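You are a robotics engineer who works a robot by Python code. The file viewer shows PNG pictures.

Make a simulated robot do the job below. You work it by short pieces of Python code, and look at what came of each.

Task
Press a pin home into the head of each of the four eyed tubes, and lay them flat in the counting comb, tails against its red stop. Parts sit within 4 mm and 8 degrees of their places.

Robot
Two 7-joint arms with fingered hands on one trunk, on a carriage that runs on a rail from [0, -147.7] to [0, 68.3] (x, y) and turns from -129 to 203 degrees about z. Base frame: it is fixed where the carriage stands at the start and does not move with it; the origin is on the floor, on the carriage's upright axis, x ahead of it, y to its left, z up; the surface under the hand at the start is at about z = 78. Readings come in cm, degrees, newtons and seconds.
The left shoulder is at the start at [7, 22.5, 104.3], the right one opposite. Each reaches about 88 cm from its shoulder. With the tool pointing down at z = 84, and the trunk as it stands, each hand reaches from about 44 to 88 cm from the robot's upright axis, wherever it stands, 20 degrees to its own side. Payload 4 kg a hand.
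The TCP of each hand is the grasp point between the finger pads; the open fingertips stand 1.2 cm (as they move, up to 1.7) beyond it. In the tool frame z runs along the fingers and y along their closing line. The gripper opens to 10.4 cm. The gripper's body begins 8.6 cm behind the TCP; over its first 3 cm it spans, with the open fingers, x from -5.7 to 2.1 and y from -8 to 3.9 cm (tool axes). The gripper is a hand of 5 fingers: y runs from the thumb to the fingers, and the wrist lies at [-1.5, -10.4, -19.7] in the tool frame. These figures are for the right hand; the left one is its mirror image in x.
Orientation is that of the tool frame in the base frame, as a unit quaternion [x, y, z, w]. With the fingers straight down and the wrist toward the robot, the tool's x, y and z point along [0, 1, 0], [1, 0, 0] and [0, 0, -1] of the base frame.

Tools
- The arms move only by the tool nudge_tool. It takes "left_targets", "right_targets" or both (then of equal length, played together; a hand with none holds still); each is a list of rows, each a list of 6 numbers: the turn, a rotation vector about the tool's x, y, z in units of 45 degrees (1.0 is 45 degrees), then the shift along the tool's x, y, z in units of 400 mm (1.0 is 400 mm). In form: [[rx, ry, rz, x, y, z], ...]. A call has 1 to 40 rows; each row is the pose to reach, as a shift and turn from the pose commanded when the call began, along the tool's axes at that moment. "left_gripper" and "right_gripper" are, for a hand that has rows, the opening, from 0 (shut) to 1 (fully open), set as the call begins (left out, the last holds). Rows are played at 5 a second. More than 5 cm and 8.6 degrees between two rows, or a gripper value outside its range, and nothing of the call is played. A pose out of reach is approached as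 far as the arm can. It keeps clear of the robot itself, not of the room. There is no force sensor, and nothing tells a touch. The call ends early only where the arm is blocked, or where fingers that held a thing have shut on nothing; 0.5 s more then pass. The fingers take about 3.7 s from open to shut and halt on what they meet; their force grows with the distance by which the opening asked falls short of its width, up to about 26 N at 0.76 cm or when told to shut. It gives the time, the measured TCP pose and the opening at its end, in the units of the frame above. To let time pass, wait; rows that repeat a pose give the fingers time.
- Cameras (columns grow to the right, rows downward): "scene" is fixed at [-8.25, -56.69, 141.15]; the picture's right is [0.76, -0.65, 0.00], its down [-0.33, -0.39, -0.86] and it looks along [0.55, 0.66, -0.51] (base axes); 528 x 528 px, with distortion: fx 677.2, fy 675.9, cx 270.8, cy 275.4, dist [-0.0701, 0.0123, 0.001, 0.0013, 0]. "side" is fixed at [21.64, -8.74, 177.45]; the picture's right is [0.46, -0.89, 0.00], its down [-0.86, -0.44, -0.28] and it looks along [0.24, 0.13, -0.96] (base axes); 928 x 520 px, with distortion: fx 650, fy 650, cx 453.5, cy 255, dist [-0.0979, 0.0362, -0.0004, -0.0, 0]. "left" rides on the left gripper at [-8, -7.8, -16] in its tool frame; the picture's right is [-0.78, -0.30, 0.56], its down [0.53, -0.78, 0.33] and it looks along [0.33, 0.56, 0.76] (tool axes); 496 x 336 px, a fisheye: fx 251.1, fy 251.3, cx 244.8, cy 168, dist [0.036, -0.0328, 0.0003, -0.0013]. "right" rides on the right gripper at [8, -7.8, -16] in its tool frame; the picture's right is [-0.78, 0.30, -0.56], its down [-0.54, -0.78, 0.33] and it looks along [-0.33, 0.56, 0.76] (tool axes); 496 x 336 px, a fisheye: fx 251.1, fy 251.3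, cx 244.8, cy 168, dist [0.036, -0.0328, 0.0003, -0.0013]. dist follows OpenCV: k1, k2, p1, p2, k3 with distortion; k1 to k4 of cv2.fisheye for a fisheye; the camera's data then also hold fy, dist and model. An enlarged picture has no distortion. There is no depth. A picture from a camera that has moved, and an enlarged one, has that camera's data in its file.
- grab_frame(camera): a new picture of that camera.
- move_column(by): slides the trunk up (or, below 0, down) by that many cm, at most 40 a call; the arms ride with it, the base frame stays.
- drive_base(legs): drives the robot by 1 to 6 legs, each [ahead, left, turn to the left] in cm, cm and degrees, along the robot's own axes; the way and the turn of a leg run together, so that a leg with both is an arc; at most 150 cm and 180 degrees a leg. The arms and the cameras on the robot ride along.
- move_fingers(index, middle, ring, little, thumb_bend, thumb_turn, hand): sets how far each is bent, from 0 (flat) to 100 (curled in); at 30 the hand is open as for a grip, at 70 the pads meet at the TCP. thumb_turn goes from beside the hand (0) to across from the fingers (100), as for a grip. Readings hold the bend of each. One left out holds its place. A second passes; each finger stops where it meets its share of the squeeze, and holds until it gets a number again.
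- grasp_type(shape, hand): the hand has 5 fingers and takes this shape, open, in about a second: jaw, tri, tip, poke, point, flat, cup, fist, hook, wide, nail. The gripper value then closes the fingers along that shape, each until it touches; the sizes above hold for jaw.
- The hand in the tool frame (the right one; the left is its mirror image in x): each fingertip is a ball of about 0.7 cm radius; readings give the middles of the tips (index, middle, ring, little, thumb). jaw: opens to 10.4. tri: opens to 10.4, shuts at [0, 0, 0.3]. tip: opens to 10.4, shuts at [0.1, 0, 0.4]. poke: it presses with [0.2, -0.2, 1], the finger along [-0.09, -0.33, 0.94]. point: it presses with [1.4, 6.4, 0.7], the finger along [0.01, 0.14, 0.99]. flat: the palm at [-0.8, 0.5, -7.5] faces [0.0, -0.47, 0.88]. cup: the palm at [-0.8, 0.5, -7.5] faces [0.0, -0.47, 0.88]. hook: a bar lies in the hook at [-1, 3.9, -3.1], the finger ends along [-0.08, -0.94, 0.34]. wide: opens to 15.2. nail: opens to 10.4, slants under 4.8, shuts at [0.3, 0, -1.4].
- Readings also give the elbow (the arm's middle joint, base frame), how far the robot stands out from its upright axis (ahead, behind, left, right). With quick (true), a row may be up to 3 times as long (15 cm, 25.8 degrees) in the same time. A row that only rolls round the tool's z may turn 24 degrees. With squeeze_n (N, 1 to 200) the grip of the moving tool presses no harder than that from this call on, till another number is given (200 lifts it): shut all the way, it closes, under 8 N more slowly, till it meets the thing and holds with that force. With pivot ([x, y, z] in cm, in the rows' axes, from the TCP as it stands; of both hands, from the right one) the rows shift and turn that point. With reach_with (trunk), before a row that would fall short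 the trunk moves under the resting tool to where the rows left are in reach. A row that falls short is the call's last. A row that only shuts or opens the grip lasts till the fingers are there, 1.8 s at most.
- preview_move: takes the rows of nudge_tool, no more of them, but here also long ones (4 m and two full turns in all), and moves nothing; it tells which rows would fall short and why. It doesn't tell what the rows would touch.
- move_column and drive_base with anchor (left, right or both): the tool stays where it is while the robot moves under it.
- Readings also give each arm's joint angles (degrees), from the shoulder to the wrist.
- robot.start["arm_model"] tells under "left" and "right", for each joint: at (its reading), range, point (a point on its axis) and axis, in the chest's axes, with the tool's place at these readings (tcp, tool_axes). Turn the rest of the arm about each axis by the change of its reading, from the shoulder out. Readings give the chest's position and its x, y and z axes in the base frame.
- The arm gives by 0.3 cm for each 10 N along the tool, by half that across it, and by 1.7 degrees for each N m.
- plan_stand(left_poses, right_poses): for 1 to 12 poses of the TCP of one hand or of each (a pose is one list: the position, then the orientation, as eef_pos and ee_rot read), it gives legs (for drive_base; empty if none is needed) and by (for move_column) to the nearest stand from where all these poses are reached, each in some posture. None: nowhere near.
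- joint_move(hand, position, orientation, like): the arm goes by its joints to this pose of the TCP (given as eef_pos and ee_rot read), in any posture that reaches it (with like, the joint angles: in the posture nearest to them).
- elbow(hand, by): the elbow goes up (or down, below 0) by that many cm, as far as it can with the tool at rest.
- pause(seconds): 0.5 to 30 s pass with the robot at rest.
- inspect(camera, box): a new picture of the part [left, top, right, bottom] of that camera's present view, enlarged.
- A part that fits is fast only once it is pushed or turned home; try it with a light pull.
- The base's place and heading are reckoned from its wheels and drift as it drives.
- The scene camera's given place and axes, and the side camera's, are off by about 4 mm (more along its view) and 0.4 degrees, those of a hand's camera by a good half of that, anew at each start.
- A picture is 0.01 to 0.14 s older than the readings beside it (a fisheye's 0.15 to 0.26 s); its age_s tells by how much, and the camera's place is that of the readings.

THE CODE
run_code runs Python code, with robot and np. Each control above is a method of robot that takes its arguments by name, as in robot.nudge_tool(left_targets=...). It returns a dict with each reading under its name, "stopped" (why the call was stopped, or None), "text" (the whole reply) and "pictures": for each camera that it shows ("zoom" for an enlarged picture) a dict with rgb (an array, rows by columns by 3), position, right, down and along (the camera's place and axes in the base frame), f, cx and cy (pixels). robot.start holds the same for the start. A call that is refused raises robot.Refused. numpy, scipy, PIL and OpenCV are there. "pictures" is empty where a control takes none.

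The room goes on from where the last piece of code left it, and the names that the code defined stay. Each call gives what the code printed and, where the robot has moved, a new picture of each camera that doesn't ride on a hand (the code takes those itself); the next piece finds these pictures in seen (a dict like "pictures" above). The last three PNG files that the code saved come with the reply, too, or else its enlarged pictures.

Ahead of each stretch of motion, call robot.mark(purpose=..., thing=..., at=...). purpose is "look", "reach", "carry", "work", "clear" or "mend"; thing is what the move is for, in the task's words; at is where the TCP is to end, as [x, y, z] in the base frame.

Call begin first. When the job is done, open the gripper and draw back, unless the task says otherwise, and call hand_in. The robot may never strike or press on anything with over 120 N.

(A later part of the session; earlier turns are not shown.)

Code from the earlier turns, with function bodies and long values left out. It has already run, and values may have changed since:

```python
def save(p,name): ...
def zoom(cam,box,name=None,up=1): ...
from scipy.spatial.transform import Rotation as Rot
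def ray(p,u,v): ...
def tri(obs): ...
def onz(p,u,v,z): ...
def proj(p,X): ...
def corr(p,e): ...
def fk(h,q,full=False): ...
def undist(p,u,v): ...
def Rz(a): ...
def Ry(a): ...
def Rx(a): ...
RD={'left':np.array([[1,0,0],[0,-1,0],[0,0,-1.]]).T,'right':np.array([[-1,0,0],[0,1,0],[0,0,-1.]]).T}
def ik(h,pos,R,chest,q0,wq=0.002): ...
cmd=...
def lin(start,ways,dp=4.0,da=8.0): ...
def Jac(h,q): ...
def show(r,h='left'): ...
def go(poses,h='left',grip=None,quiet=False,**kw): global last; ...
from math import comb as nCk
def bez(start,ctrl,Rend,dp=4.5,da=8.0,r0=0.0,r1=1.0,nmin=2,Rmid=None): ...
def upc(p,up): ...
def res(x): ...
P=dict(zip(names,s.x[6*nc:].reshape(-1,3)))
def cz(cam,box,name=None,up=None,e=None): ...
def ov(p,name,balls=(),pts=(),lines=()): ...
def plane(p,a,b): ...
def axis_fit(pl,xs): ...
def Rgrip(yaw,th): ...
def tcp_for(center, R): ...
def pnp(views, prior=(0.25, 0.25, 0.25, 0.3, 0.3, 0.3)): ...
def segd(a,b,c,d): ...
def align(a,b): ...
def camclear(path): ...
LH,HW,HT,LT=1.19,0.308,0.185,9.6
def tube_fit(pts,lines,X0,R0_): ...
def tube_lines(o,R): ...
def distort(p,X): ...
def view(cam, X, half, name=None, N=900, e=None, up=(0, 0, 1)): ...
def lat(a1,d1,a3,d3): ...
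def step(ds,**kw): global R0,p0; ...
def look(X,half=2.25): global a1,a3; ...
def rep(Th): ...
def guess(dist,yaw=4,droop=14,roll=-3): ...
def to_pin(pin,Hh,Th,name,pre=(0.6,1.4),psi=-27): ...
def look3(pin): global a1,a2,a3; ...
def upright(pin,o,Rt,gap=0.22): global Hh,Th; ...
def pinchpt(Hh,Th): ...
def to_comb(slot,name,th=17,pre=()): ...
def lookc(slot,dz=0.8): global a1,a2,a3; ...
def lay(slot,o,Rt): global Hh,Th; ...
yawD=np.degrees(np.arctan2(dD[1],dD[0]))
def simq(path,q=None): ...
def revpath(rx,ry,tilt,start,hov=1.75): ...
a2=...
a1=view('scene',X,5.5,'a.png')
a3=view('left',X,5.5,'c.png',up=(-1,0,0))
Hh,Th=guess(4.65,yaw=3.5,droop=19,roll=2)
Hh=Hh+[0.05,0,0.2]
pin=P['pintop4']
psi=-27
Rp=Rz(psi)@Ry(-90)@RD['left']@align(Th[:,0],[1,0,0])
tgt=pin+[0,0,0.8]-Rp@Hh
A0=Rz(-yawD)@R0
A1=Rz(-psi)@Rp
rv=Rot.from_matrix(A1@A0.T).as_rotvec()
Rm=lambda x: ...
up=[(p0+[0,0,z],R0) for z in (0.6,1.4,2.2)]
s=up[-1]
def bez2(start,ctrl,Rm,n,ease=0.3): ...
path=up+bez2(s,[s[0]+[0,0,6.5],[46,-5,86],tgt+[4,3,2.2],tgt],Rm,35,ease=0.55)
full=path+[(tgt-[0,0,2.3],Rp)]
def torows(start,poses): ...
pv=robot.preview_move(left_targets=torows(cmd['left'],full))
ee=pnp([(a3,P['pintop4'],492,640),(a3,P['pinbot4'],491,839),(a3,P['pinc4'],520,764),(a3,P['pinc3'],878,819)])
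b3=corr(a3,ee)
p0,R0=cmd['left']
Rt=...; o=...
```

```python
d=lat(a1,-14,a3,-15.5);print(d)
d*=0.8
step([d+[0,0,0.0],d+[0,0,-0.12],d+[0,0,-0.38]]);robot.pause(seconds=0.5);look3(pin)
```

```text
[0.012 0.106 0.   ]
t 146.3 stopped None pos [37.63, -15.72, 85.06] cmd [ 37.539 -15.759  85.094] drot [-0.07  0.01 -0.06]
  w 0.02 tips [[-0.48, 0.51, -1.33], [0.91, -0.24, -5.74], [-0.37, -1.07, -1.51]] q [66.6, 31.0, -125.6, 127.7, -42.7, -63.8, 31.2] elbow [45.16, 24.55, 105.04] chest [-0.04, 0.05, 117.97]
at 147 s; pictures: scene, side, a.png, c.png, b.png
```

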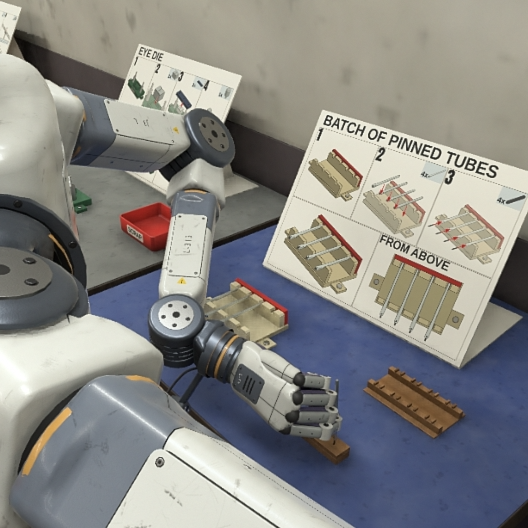

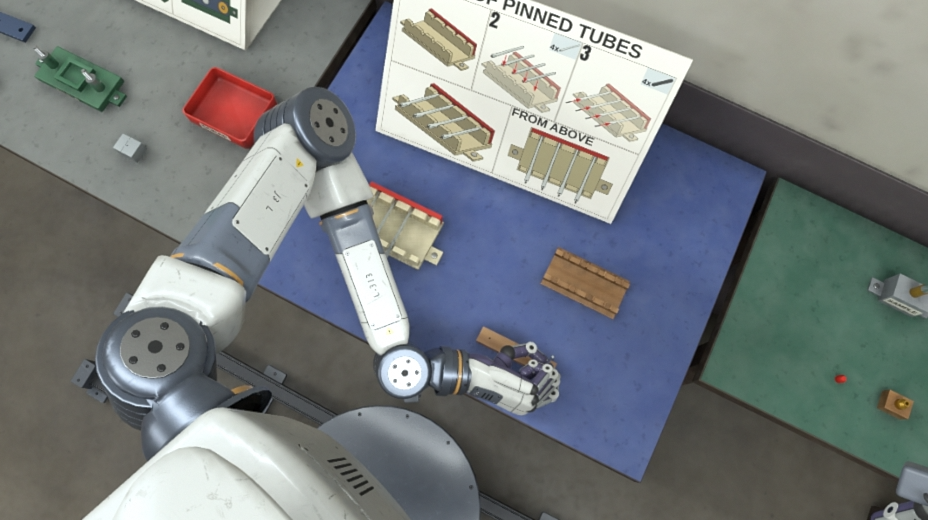

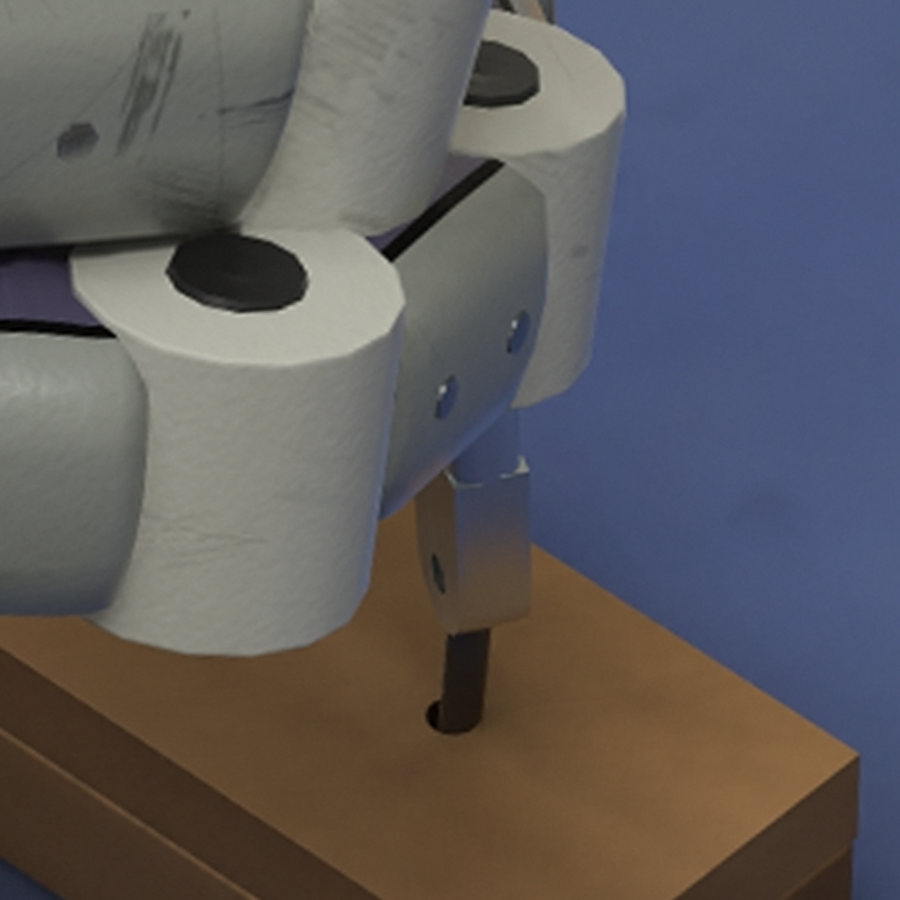

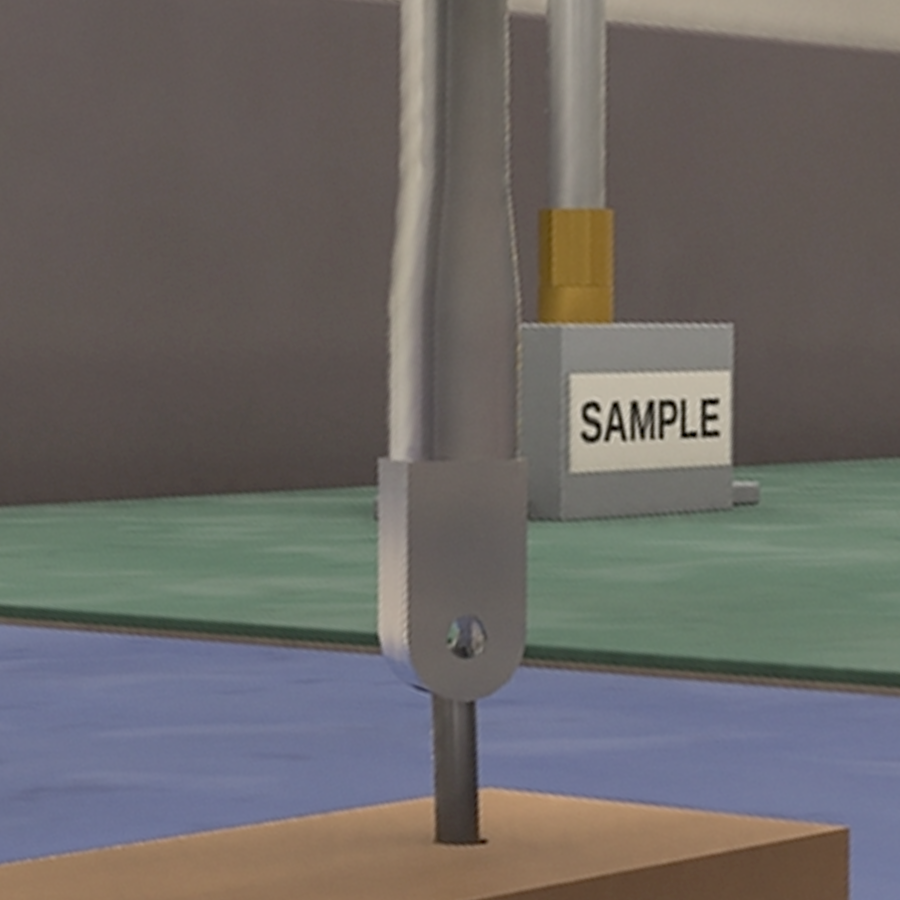

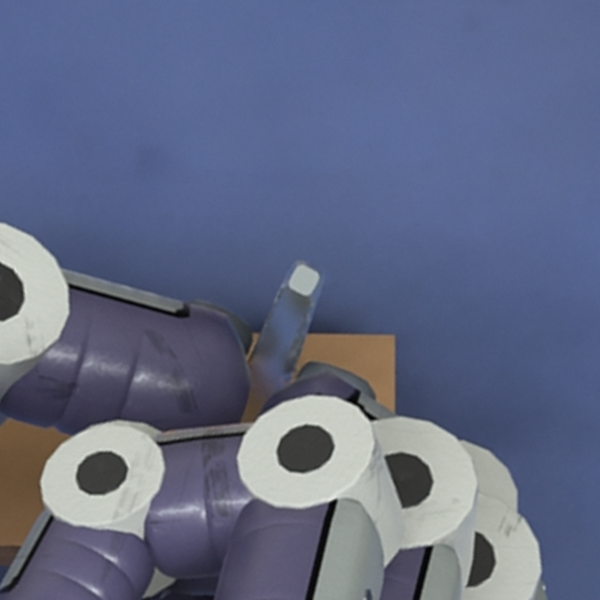

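```python
d=lat(a1,-20,a3,8);print(d)
d*=0.8
step([d+[0,0,-0.05],d+[0,0,-0.32]]);robot.pause(seconds=0.5);look3(pin)
```

```text
[-0.093  0.05   0.   ]
t 147.6 stopped None pos [37.58, -15.62, 84.78] cmd [ 37.464 -15.719  84.774] drot [-0.07  0.01 -0.06]
  w 0.02 tips [[-0.48, 0.51, -1.33], [0.91, -0.24, -5.74], [-0.2, -1.06, -1.54]] q [66.2, 31.1, -125.7, 127.3, -43.3, -63.5, 31.4] elbow [45.07, 24.88, 104.78] chest [-0.05, 0.06, 117.97]
at 148 s; pictures: scene, side, a.png, c.png, b.png
```

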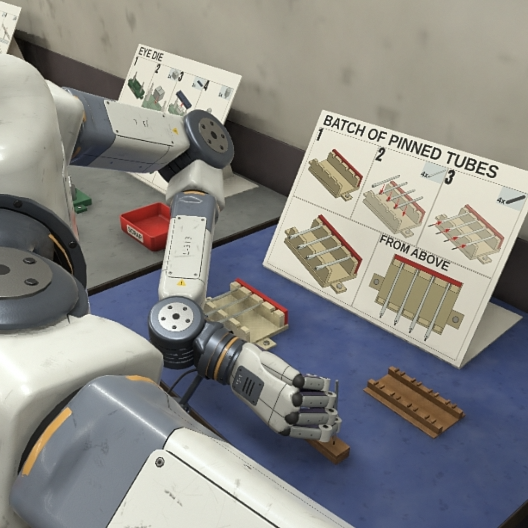

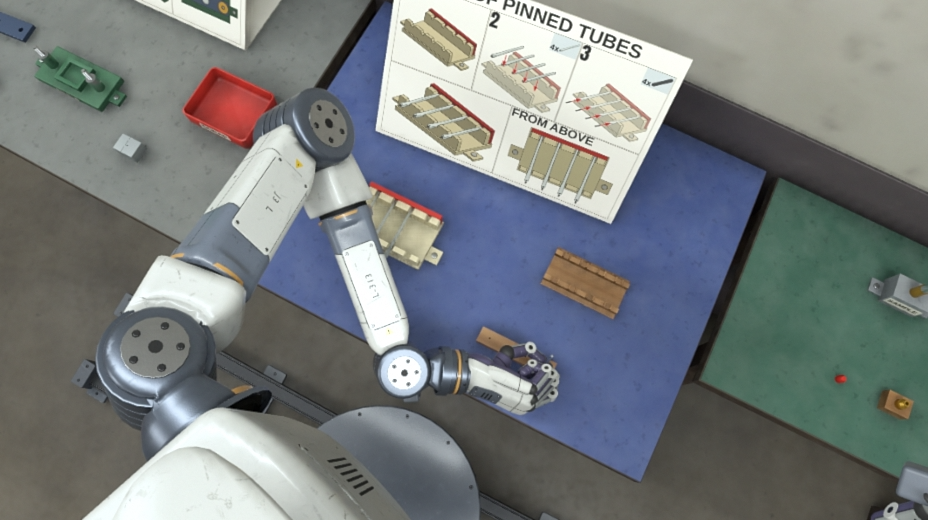

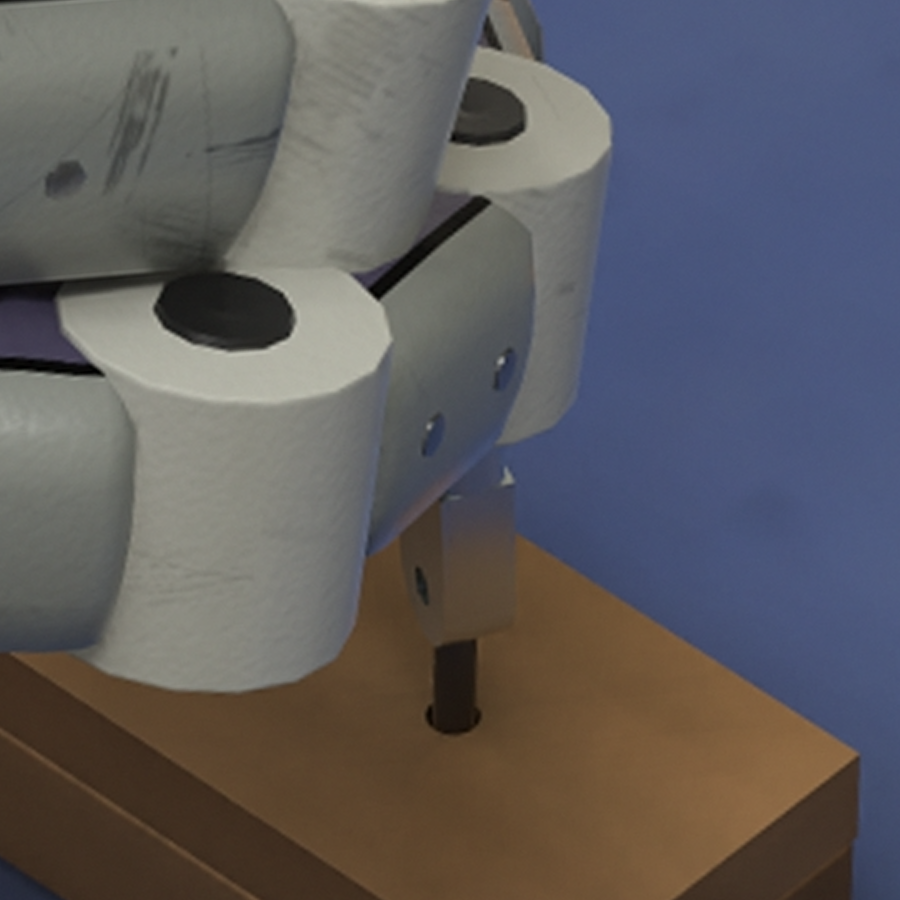

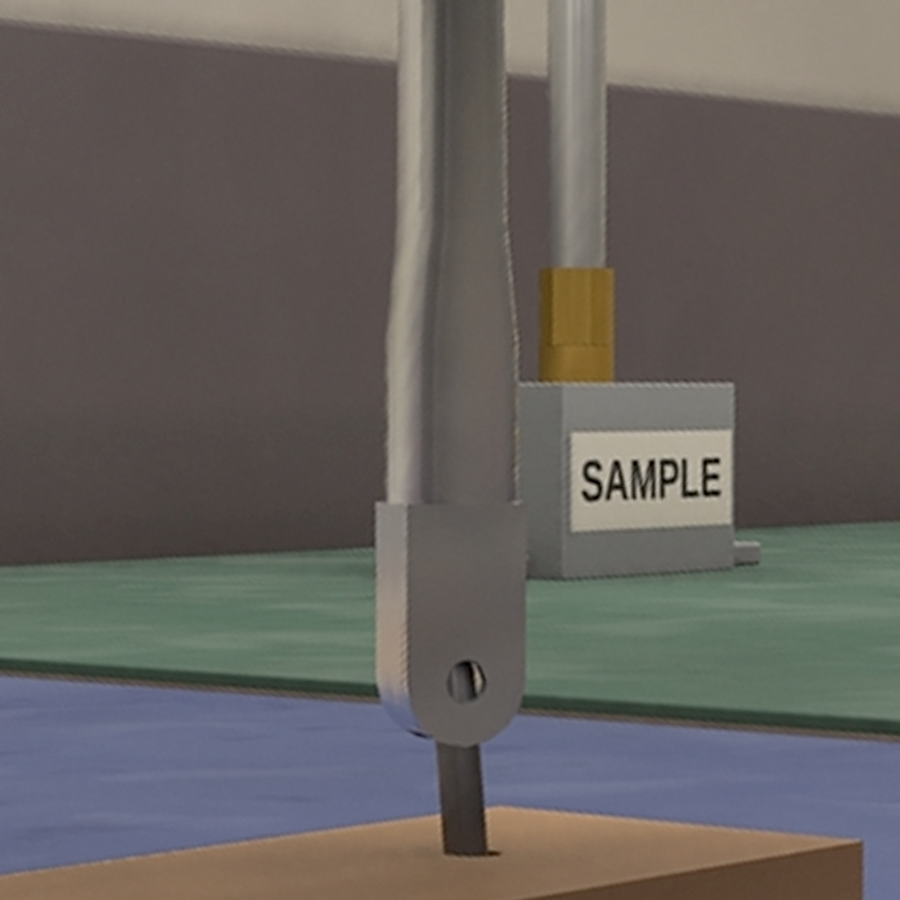

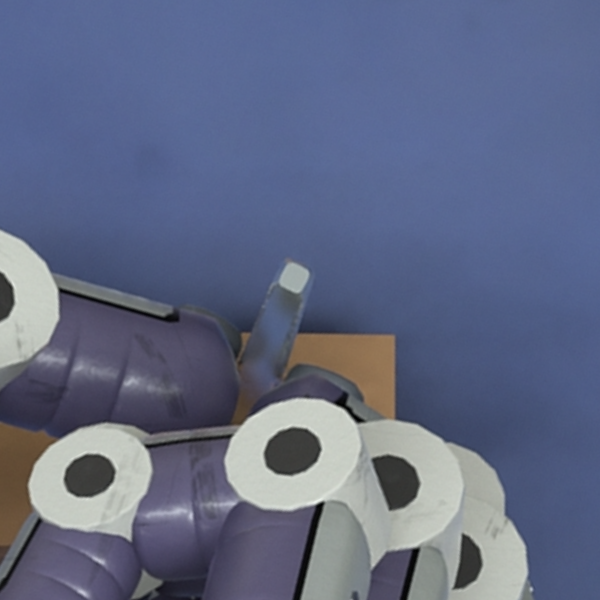

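```python
d=lat(a1,-4,a3,21);print(d)
d*=0.9
step([d+[0,0,0.0],d+[0,0,-0.2]]);robot.pause(seconds=0.5);look3(pin)
```

```text
[-0.09  -0.056  0.   ]
t 149.2 stopped None pos [37.47, -15.63, 84.49] cmd [ 37.383 -15.769  84.574] drot [-0.07  0.01 -0.06]
  w 0.01 tips [[-0.47, 0.62, -1.33], [0.91, -0.24, -5.74], [-0.24, -1.05, -1.53]] q [65.9, 30.9, -125.6, 127.0, -43.4, -63.6, 31.4] elbow [45.2, 24.51, 104.81] chest [-0.05, 0.05, 117.97]
at 150 s; pictures: scene, side, a.png, c.png, b.png
```

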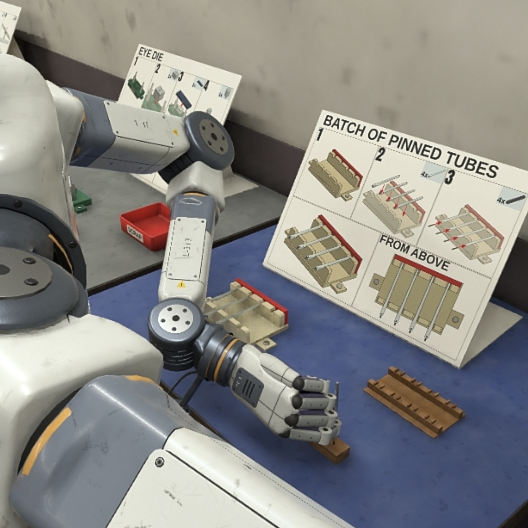

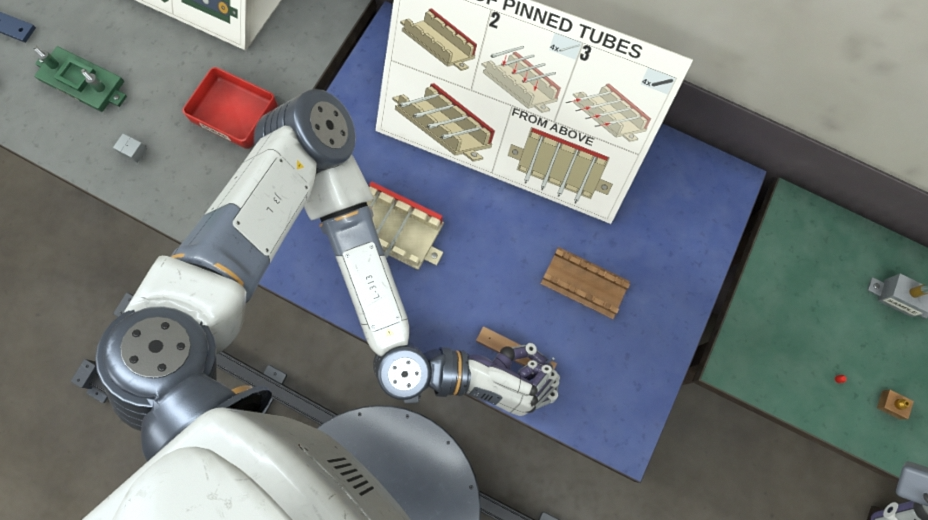

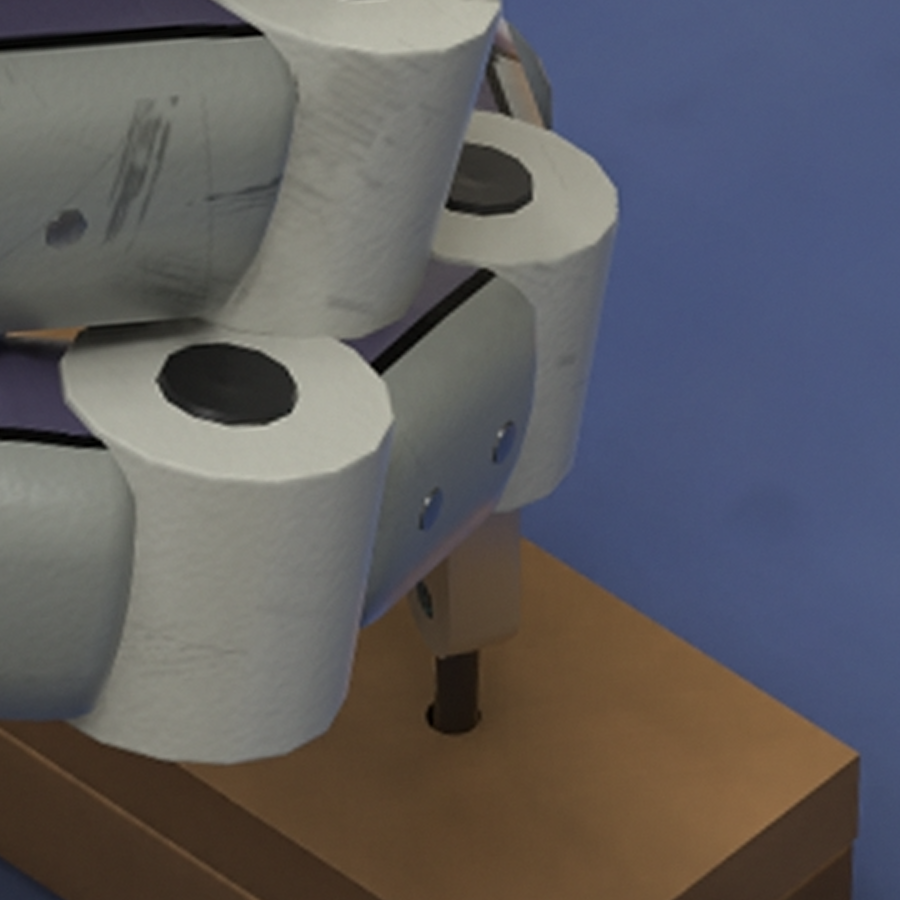

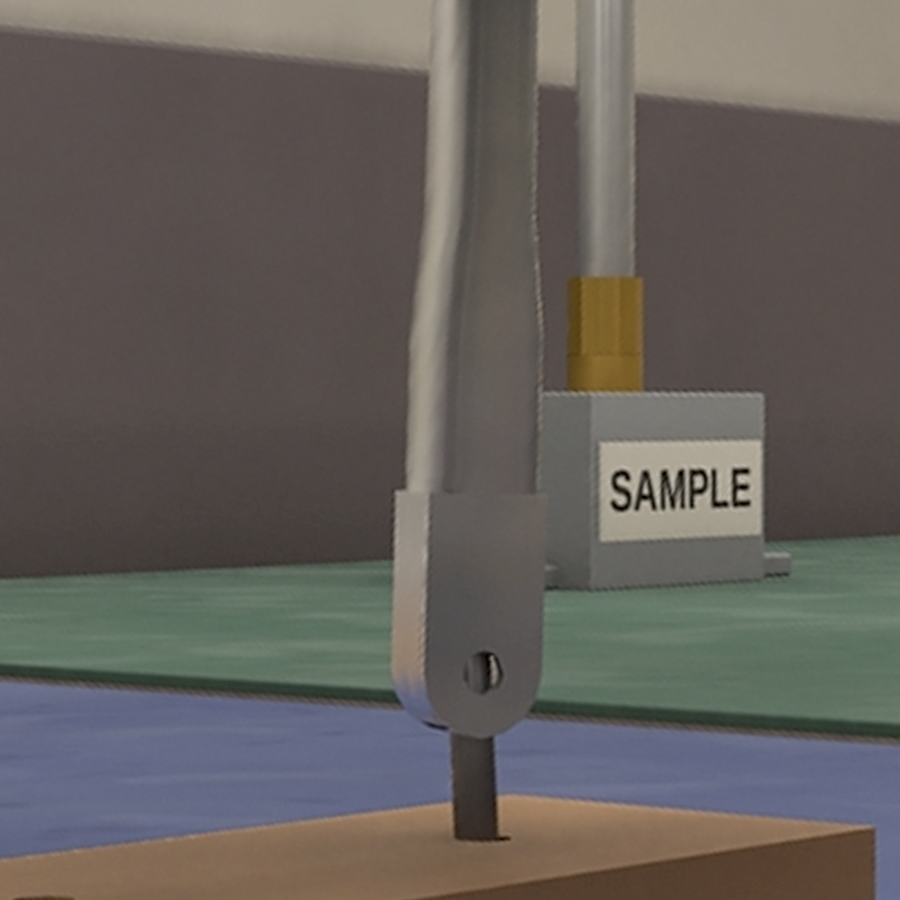

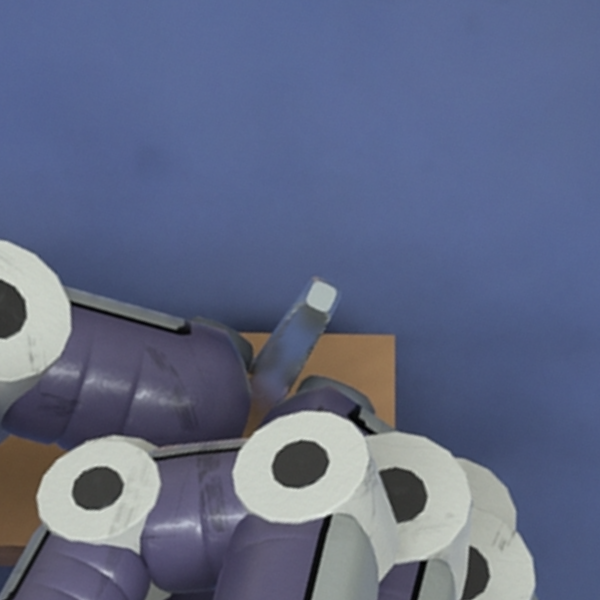

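```python
ee=pnp([(a3,P['pinbot4'],482,839),(a3,P['pinc4'],510,795),(a3,P['pinc3'],874,827)],prior=(.25,.25,.1,.1,.1,.1));b3=corr(a3,ee)
p0,R0=cmd['left']
o,Rt=tube_fit([(a1,(HW,0,-HT),425,599),(b3,(HW,0,-HT),483,673),(b3,(LH,HW,-HT),545,494),(b3,(LH,-HW,-HT),430,492),(b3,(LH,-HW,HT),396,490),(a2,(LT,0,0),321,297)],[],p0+R0@Hh,R0@Th)
print(o,o-P['pinbot4'],Rt[:,0]);rep(R0.T@Rt);print(pinchpt(R0.T@(o-p0),R0.T@Rt))
q=view('scene',pin+[0,0,4.5],6)
for p,n in[(a1,'a.png'),(q,'b.png'),(b3,'c.png')]: ov(p,n,lines=tube_lines(o,Rt),pts=[P['pinbot4']+[0,0,z] for z in np.arange(-0.5,11,0.5)])
```

```text
pnp [-0.155 -0.049  0.028  0.003  0.005  0.002] res 0.97
fit res [-0.001 -0.    -0.006 -0.008 -0.014  0.003  0.006  0.005  0.015 -0.    -0.    -0.001]
[ 37.104 -15.18   80.249] [0.079 0.041 0.544] [-0.027 -0.015  1.   ]
in hand: yaw 4.9 droop 20.5 roll 4.6
(np.float64(4.276743922966755), array([-0.228, -0.296, -0.541]))
at 150 s; pictures: a.png, b.png, c.png
```

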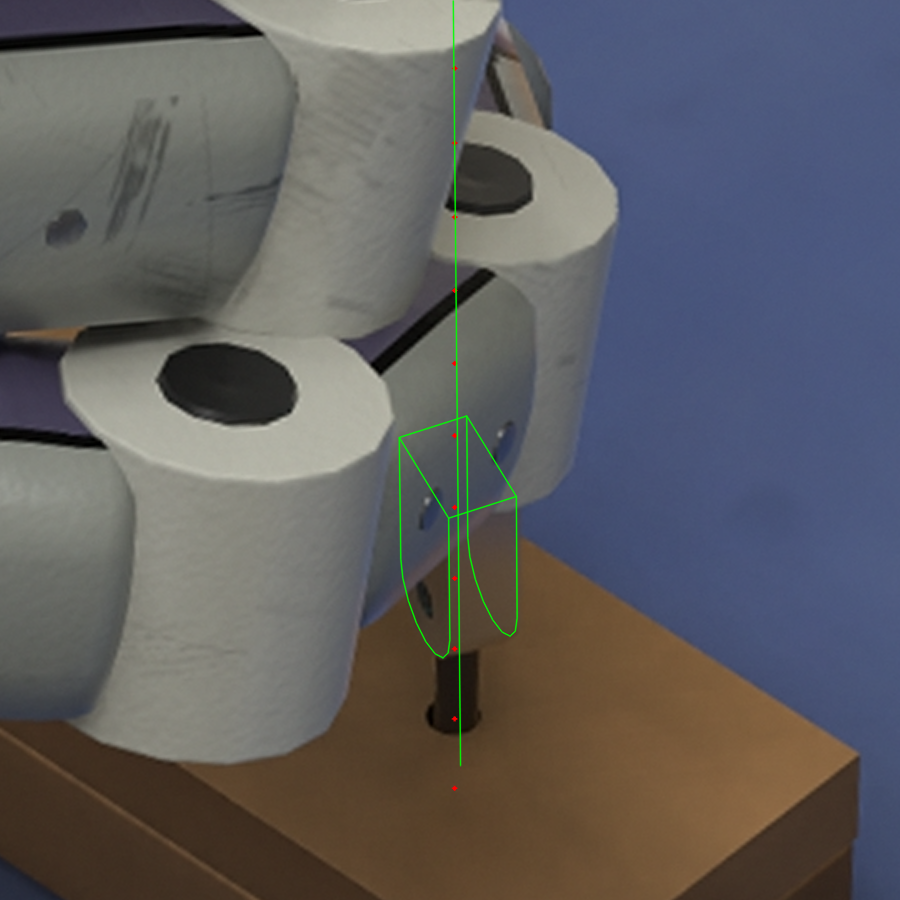

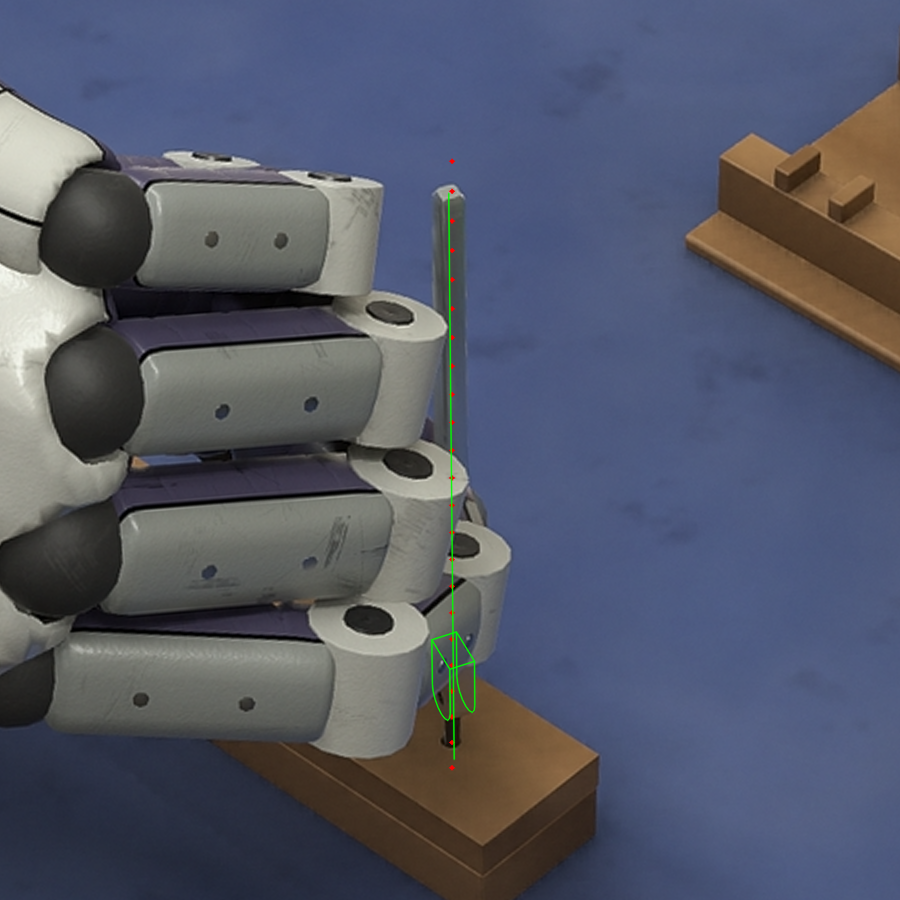

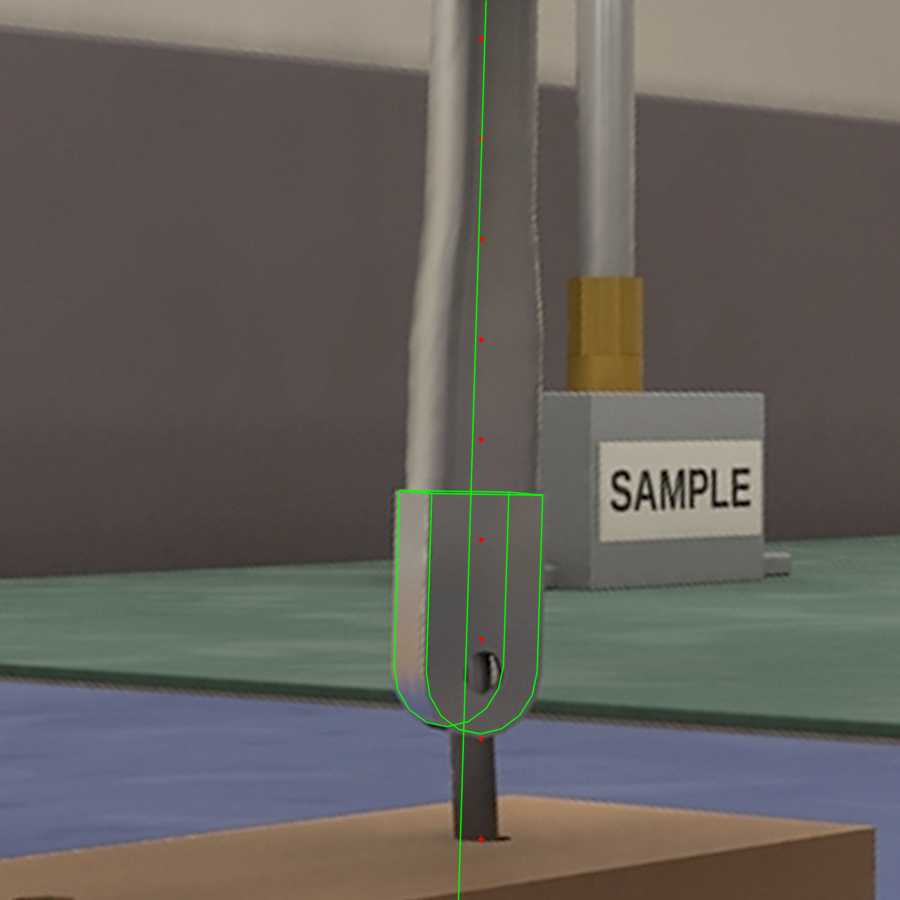

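```python
step([[-0.01,0,0.14],[-0.03,-0.005,0.24]]);robot.pause(seconds=0.5);look3(pin)
```

```text
t 150.4 stopped None pos [37.52, -15.92, 84.69] cmd [ 37.353 -15.774  84.814] drot [-0.07  0.01 -0.06]
  w 0.01 tips [[-0.47, 0.62, -1.33], [0.91, -0.24, -5.74], [-0.24, -1.05, -1.53]] q [66.0, 31.0, -125.5, 127.3, -43.1, -63.7, 31.2] elbow [45.19, 24.94, 104.76] chest [-0.04, 0.05, 117.96]
at 151 s; pictures: scene, side, a.png, c.png, b.png
```

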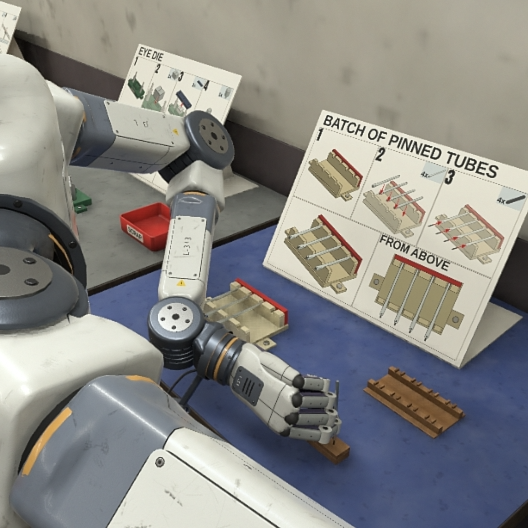

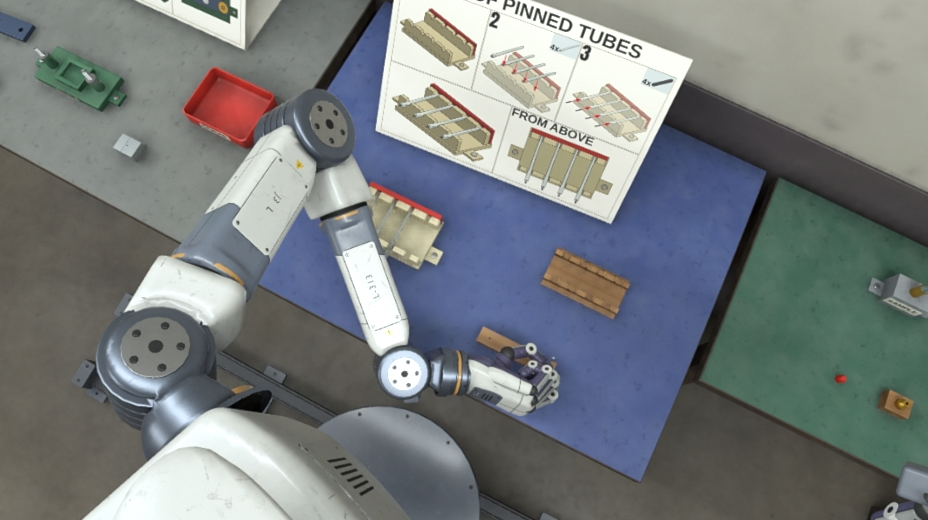

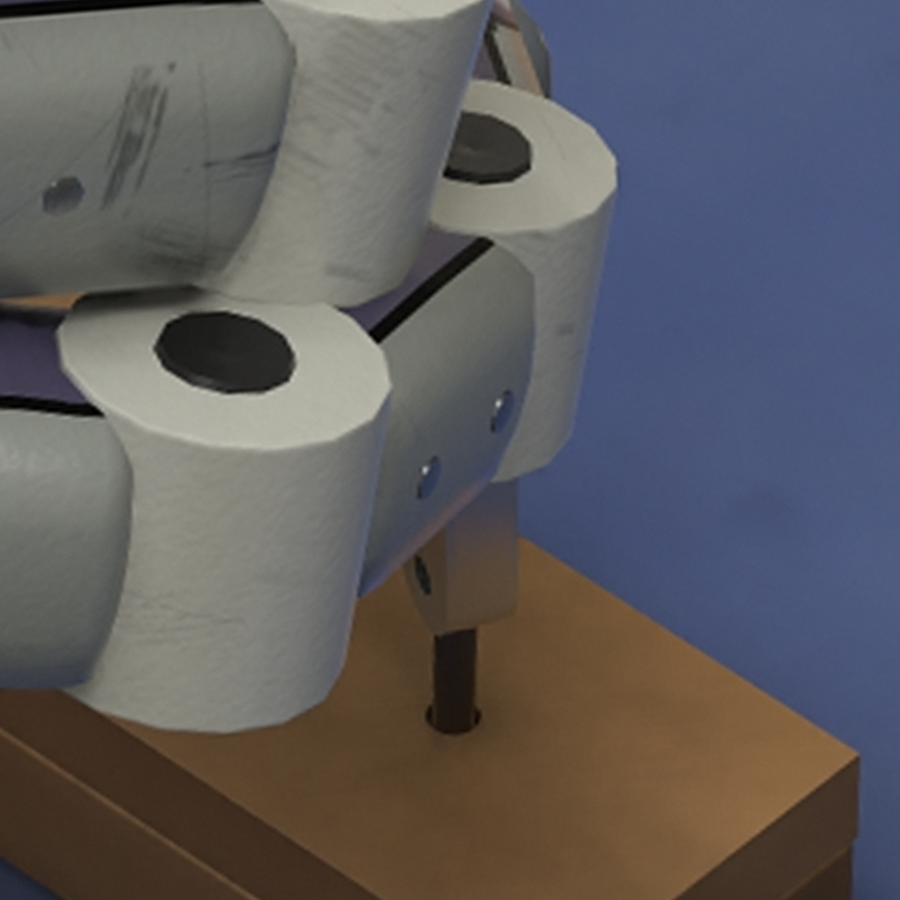

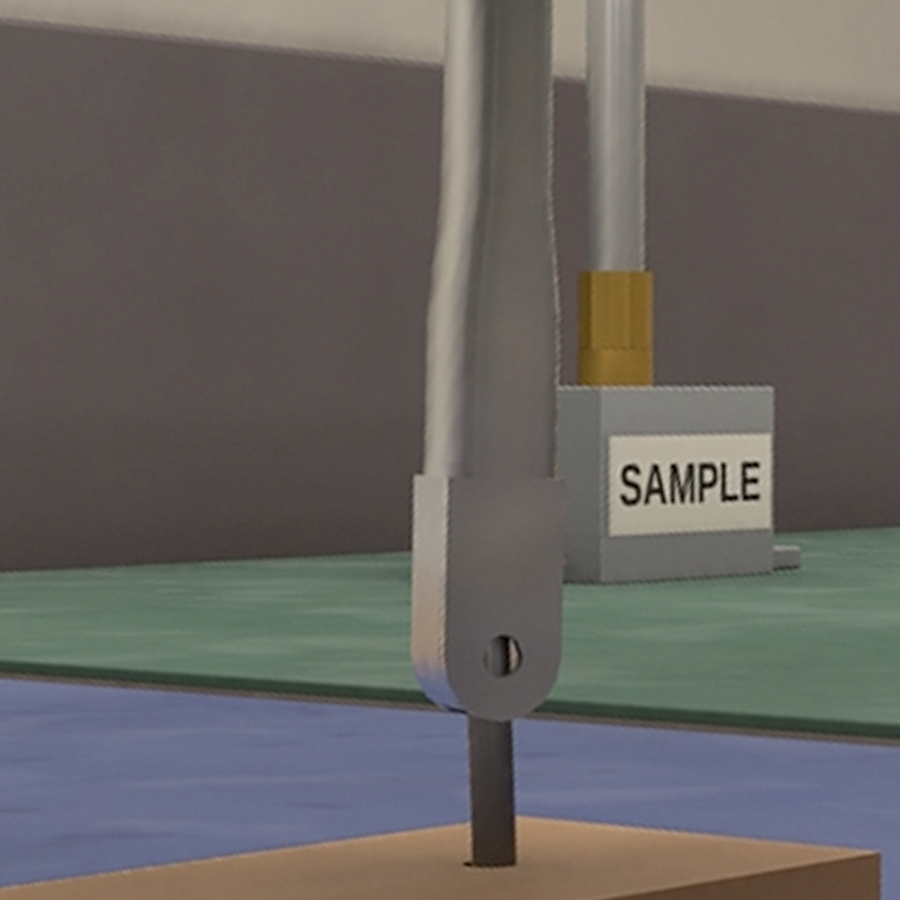

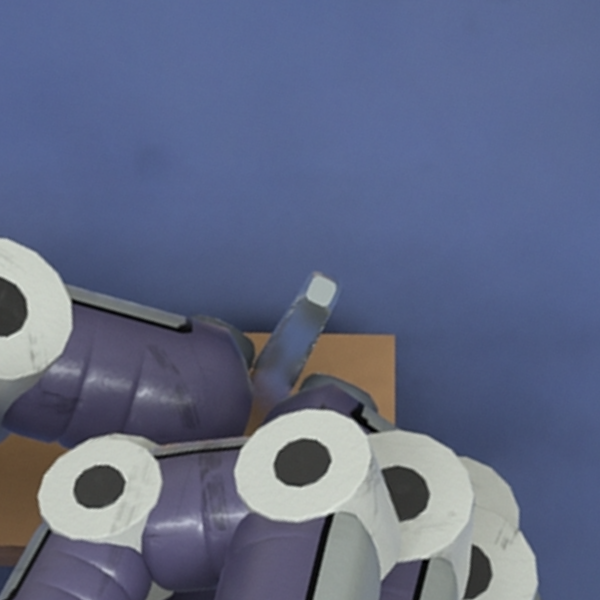

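```python
ee=pnp([(a3,P['pinbot4'],490,865),(a3,P['pinc4'],518,817),(a3,P['pinc3'],880,852)],prior=(.25,.25,.1,.1,.1,.1));b3=corr(a3,ee)
p0,R0=cmd['left']
o,Rt=tube_fit([(a1,(HW,0,-HT),422,575),(b3,(HW,0,-HT),503,656),(b3,(LH,HW,-HT),564,480),(b3,(LH,-HW,-HT),449,477),(b3,(LH,-HW,HT),414,475),(a2,(LT,0,0),321,290)],[],p0+R0@Hh,R0@Th)
print(o,o-P['pinbot4'],Rt[:,0]);Hh=R0.T@(o-p0);Th=R0.T@Rt;rep(Th)
Rp=align(Rt[:,0],[0,0,1])@R0
m=o+np.r_[(P['pinbot4']-o)[:2]*0.5,0]
go([(m+[0,0,z]-Rp@Hh,Rp) for z in(-0.05,-0.25,-0.42)],squeeze_n=7.5);robot.pause(seconds=0.5);look3(pin)
```

```text
pnp [-0.191 -0.18   0.014  0.01   0.004  0.002] res 0.89
fit res [-0.002  0.012 -0.007 -0.002 -0.019 -0.009  0.002  0.003  0.015 -0.     0.     0.   ]
[ 37.044 -15.212  80.461] [0.02  0.009 0.756] [-0.017 -0.01   1.   ]
in hand: yaw 4.4 droop 20.2 roll 4.3
t 151.8 stopped None pos [37.36, -15.73, 84.47] cmd [ 37.419 -15.733  84.394] drot [ 0.11  0.12 -0.13]
  w 0.01 tips [[-0.45, 0.46, -1.26], [0.85, -0.25, -5.79], [-0.16, -1.12, -1.58]] q [65.5, 31.3, -125.3, 126.8, -43.7, -62.9, 32.4] elbow [44.81, 25.19, 104.46] chest [-0.05, 0.06, 117.97]
at 152 s; pictures: scene, side, a.png, c.png, b.png
```

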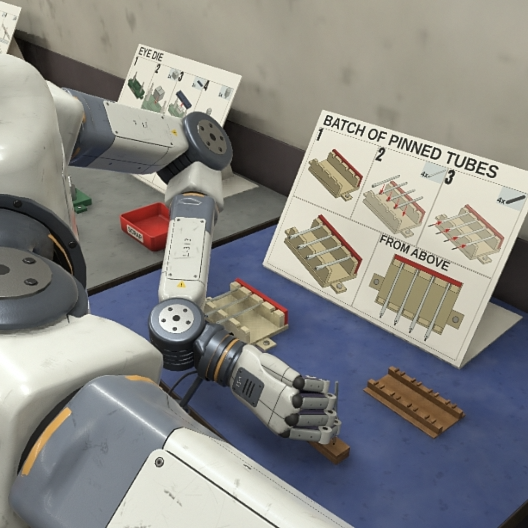

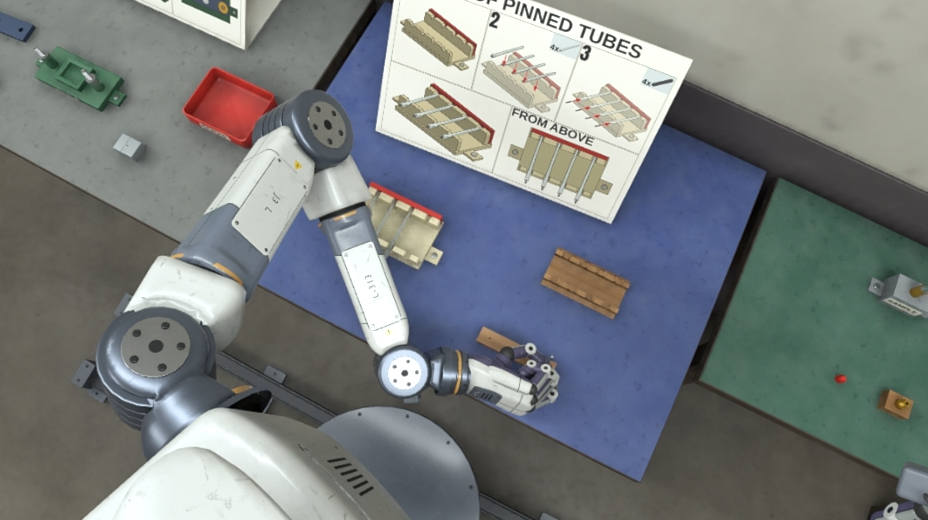

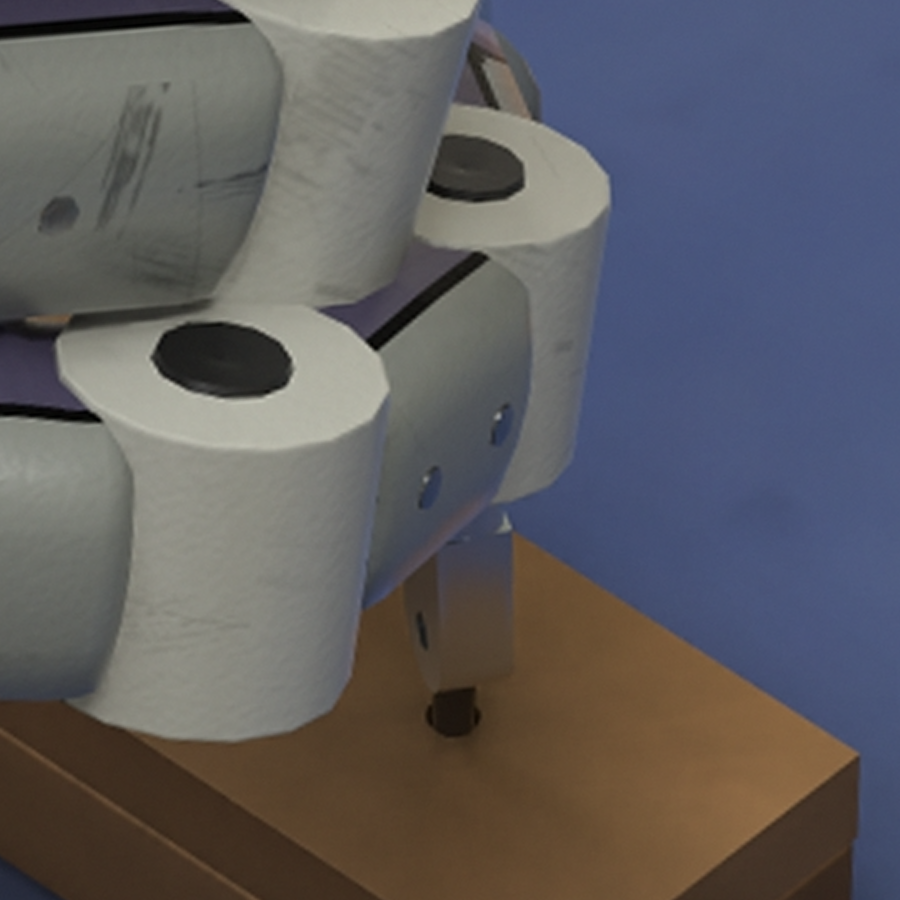

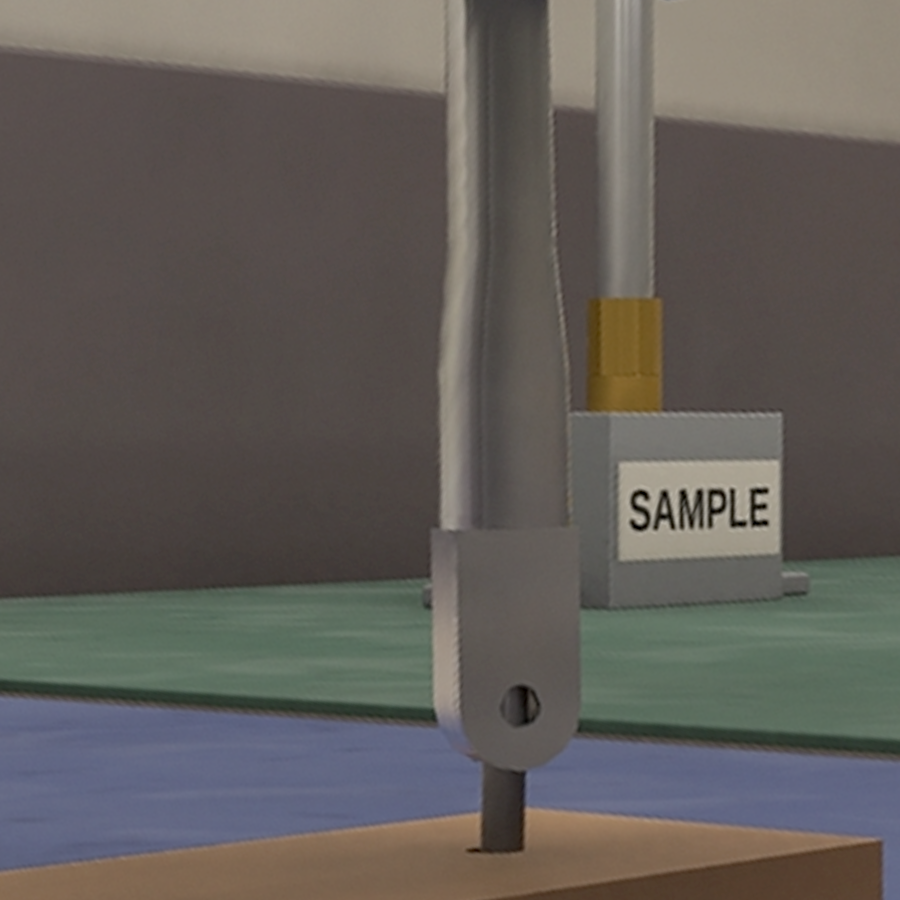

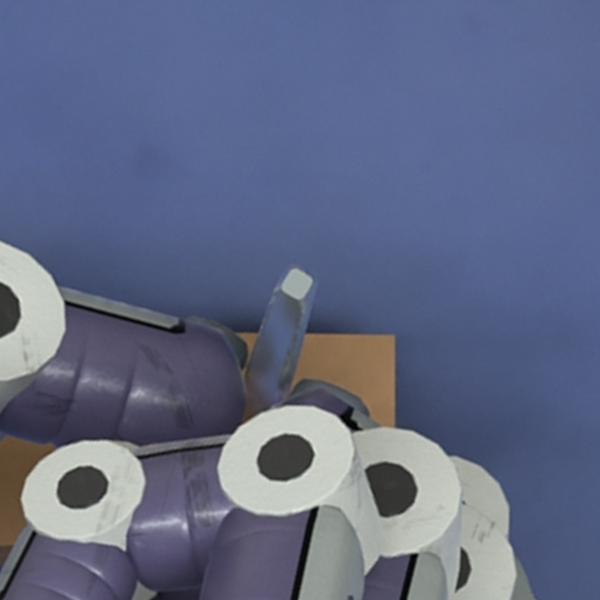

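```python
d=lat(a1,-3,a3,-8);print(d)
step([d+[0,0,-0.08],d+[0,0,-0.32]]);robot.pause(seconds=0.5);look3(pin)
```

```text
[0.02  0.039 0.   ]
t 153.0 stopped None pos [37.4, -15.67, 84.21] cmd [ 37.439 -15.695  84.074] drot [-0.02  0.16  0.05]
  w 0.01 tips [[-0.45, 0.46, -1.26], [0.86, -0.16, -5.85], [-0.16, -1.12, -1.58]] q [65.1, 31.4, -125.4, 126.6, -44.3, -62.8, 32.6] elbow [45.08, 25.11, 104.29] chest [-0.07, 0.07, 117.97]
at 154 s; pictures: scene, side, a.png, c.png, b.png
```

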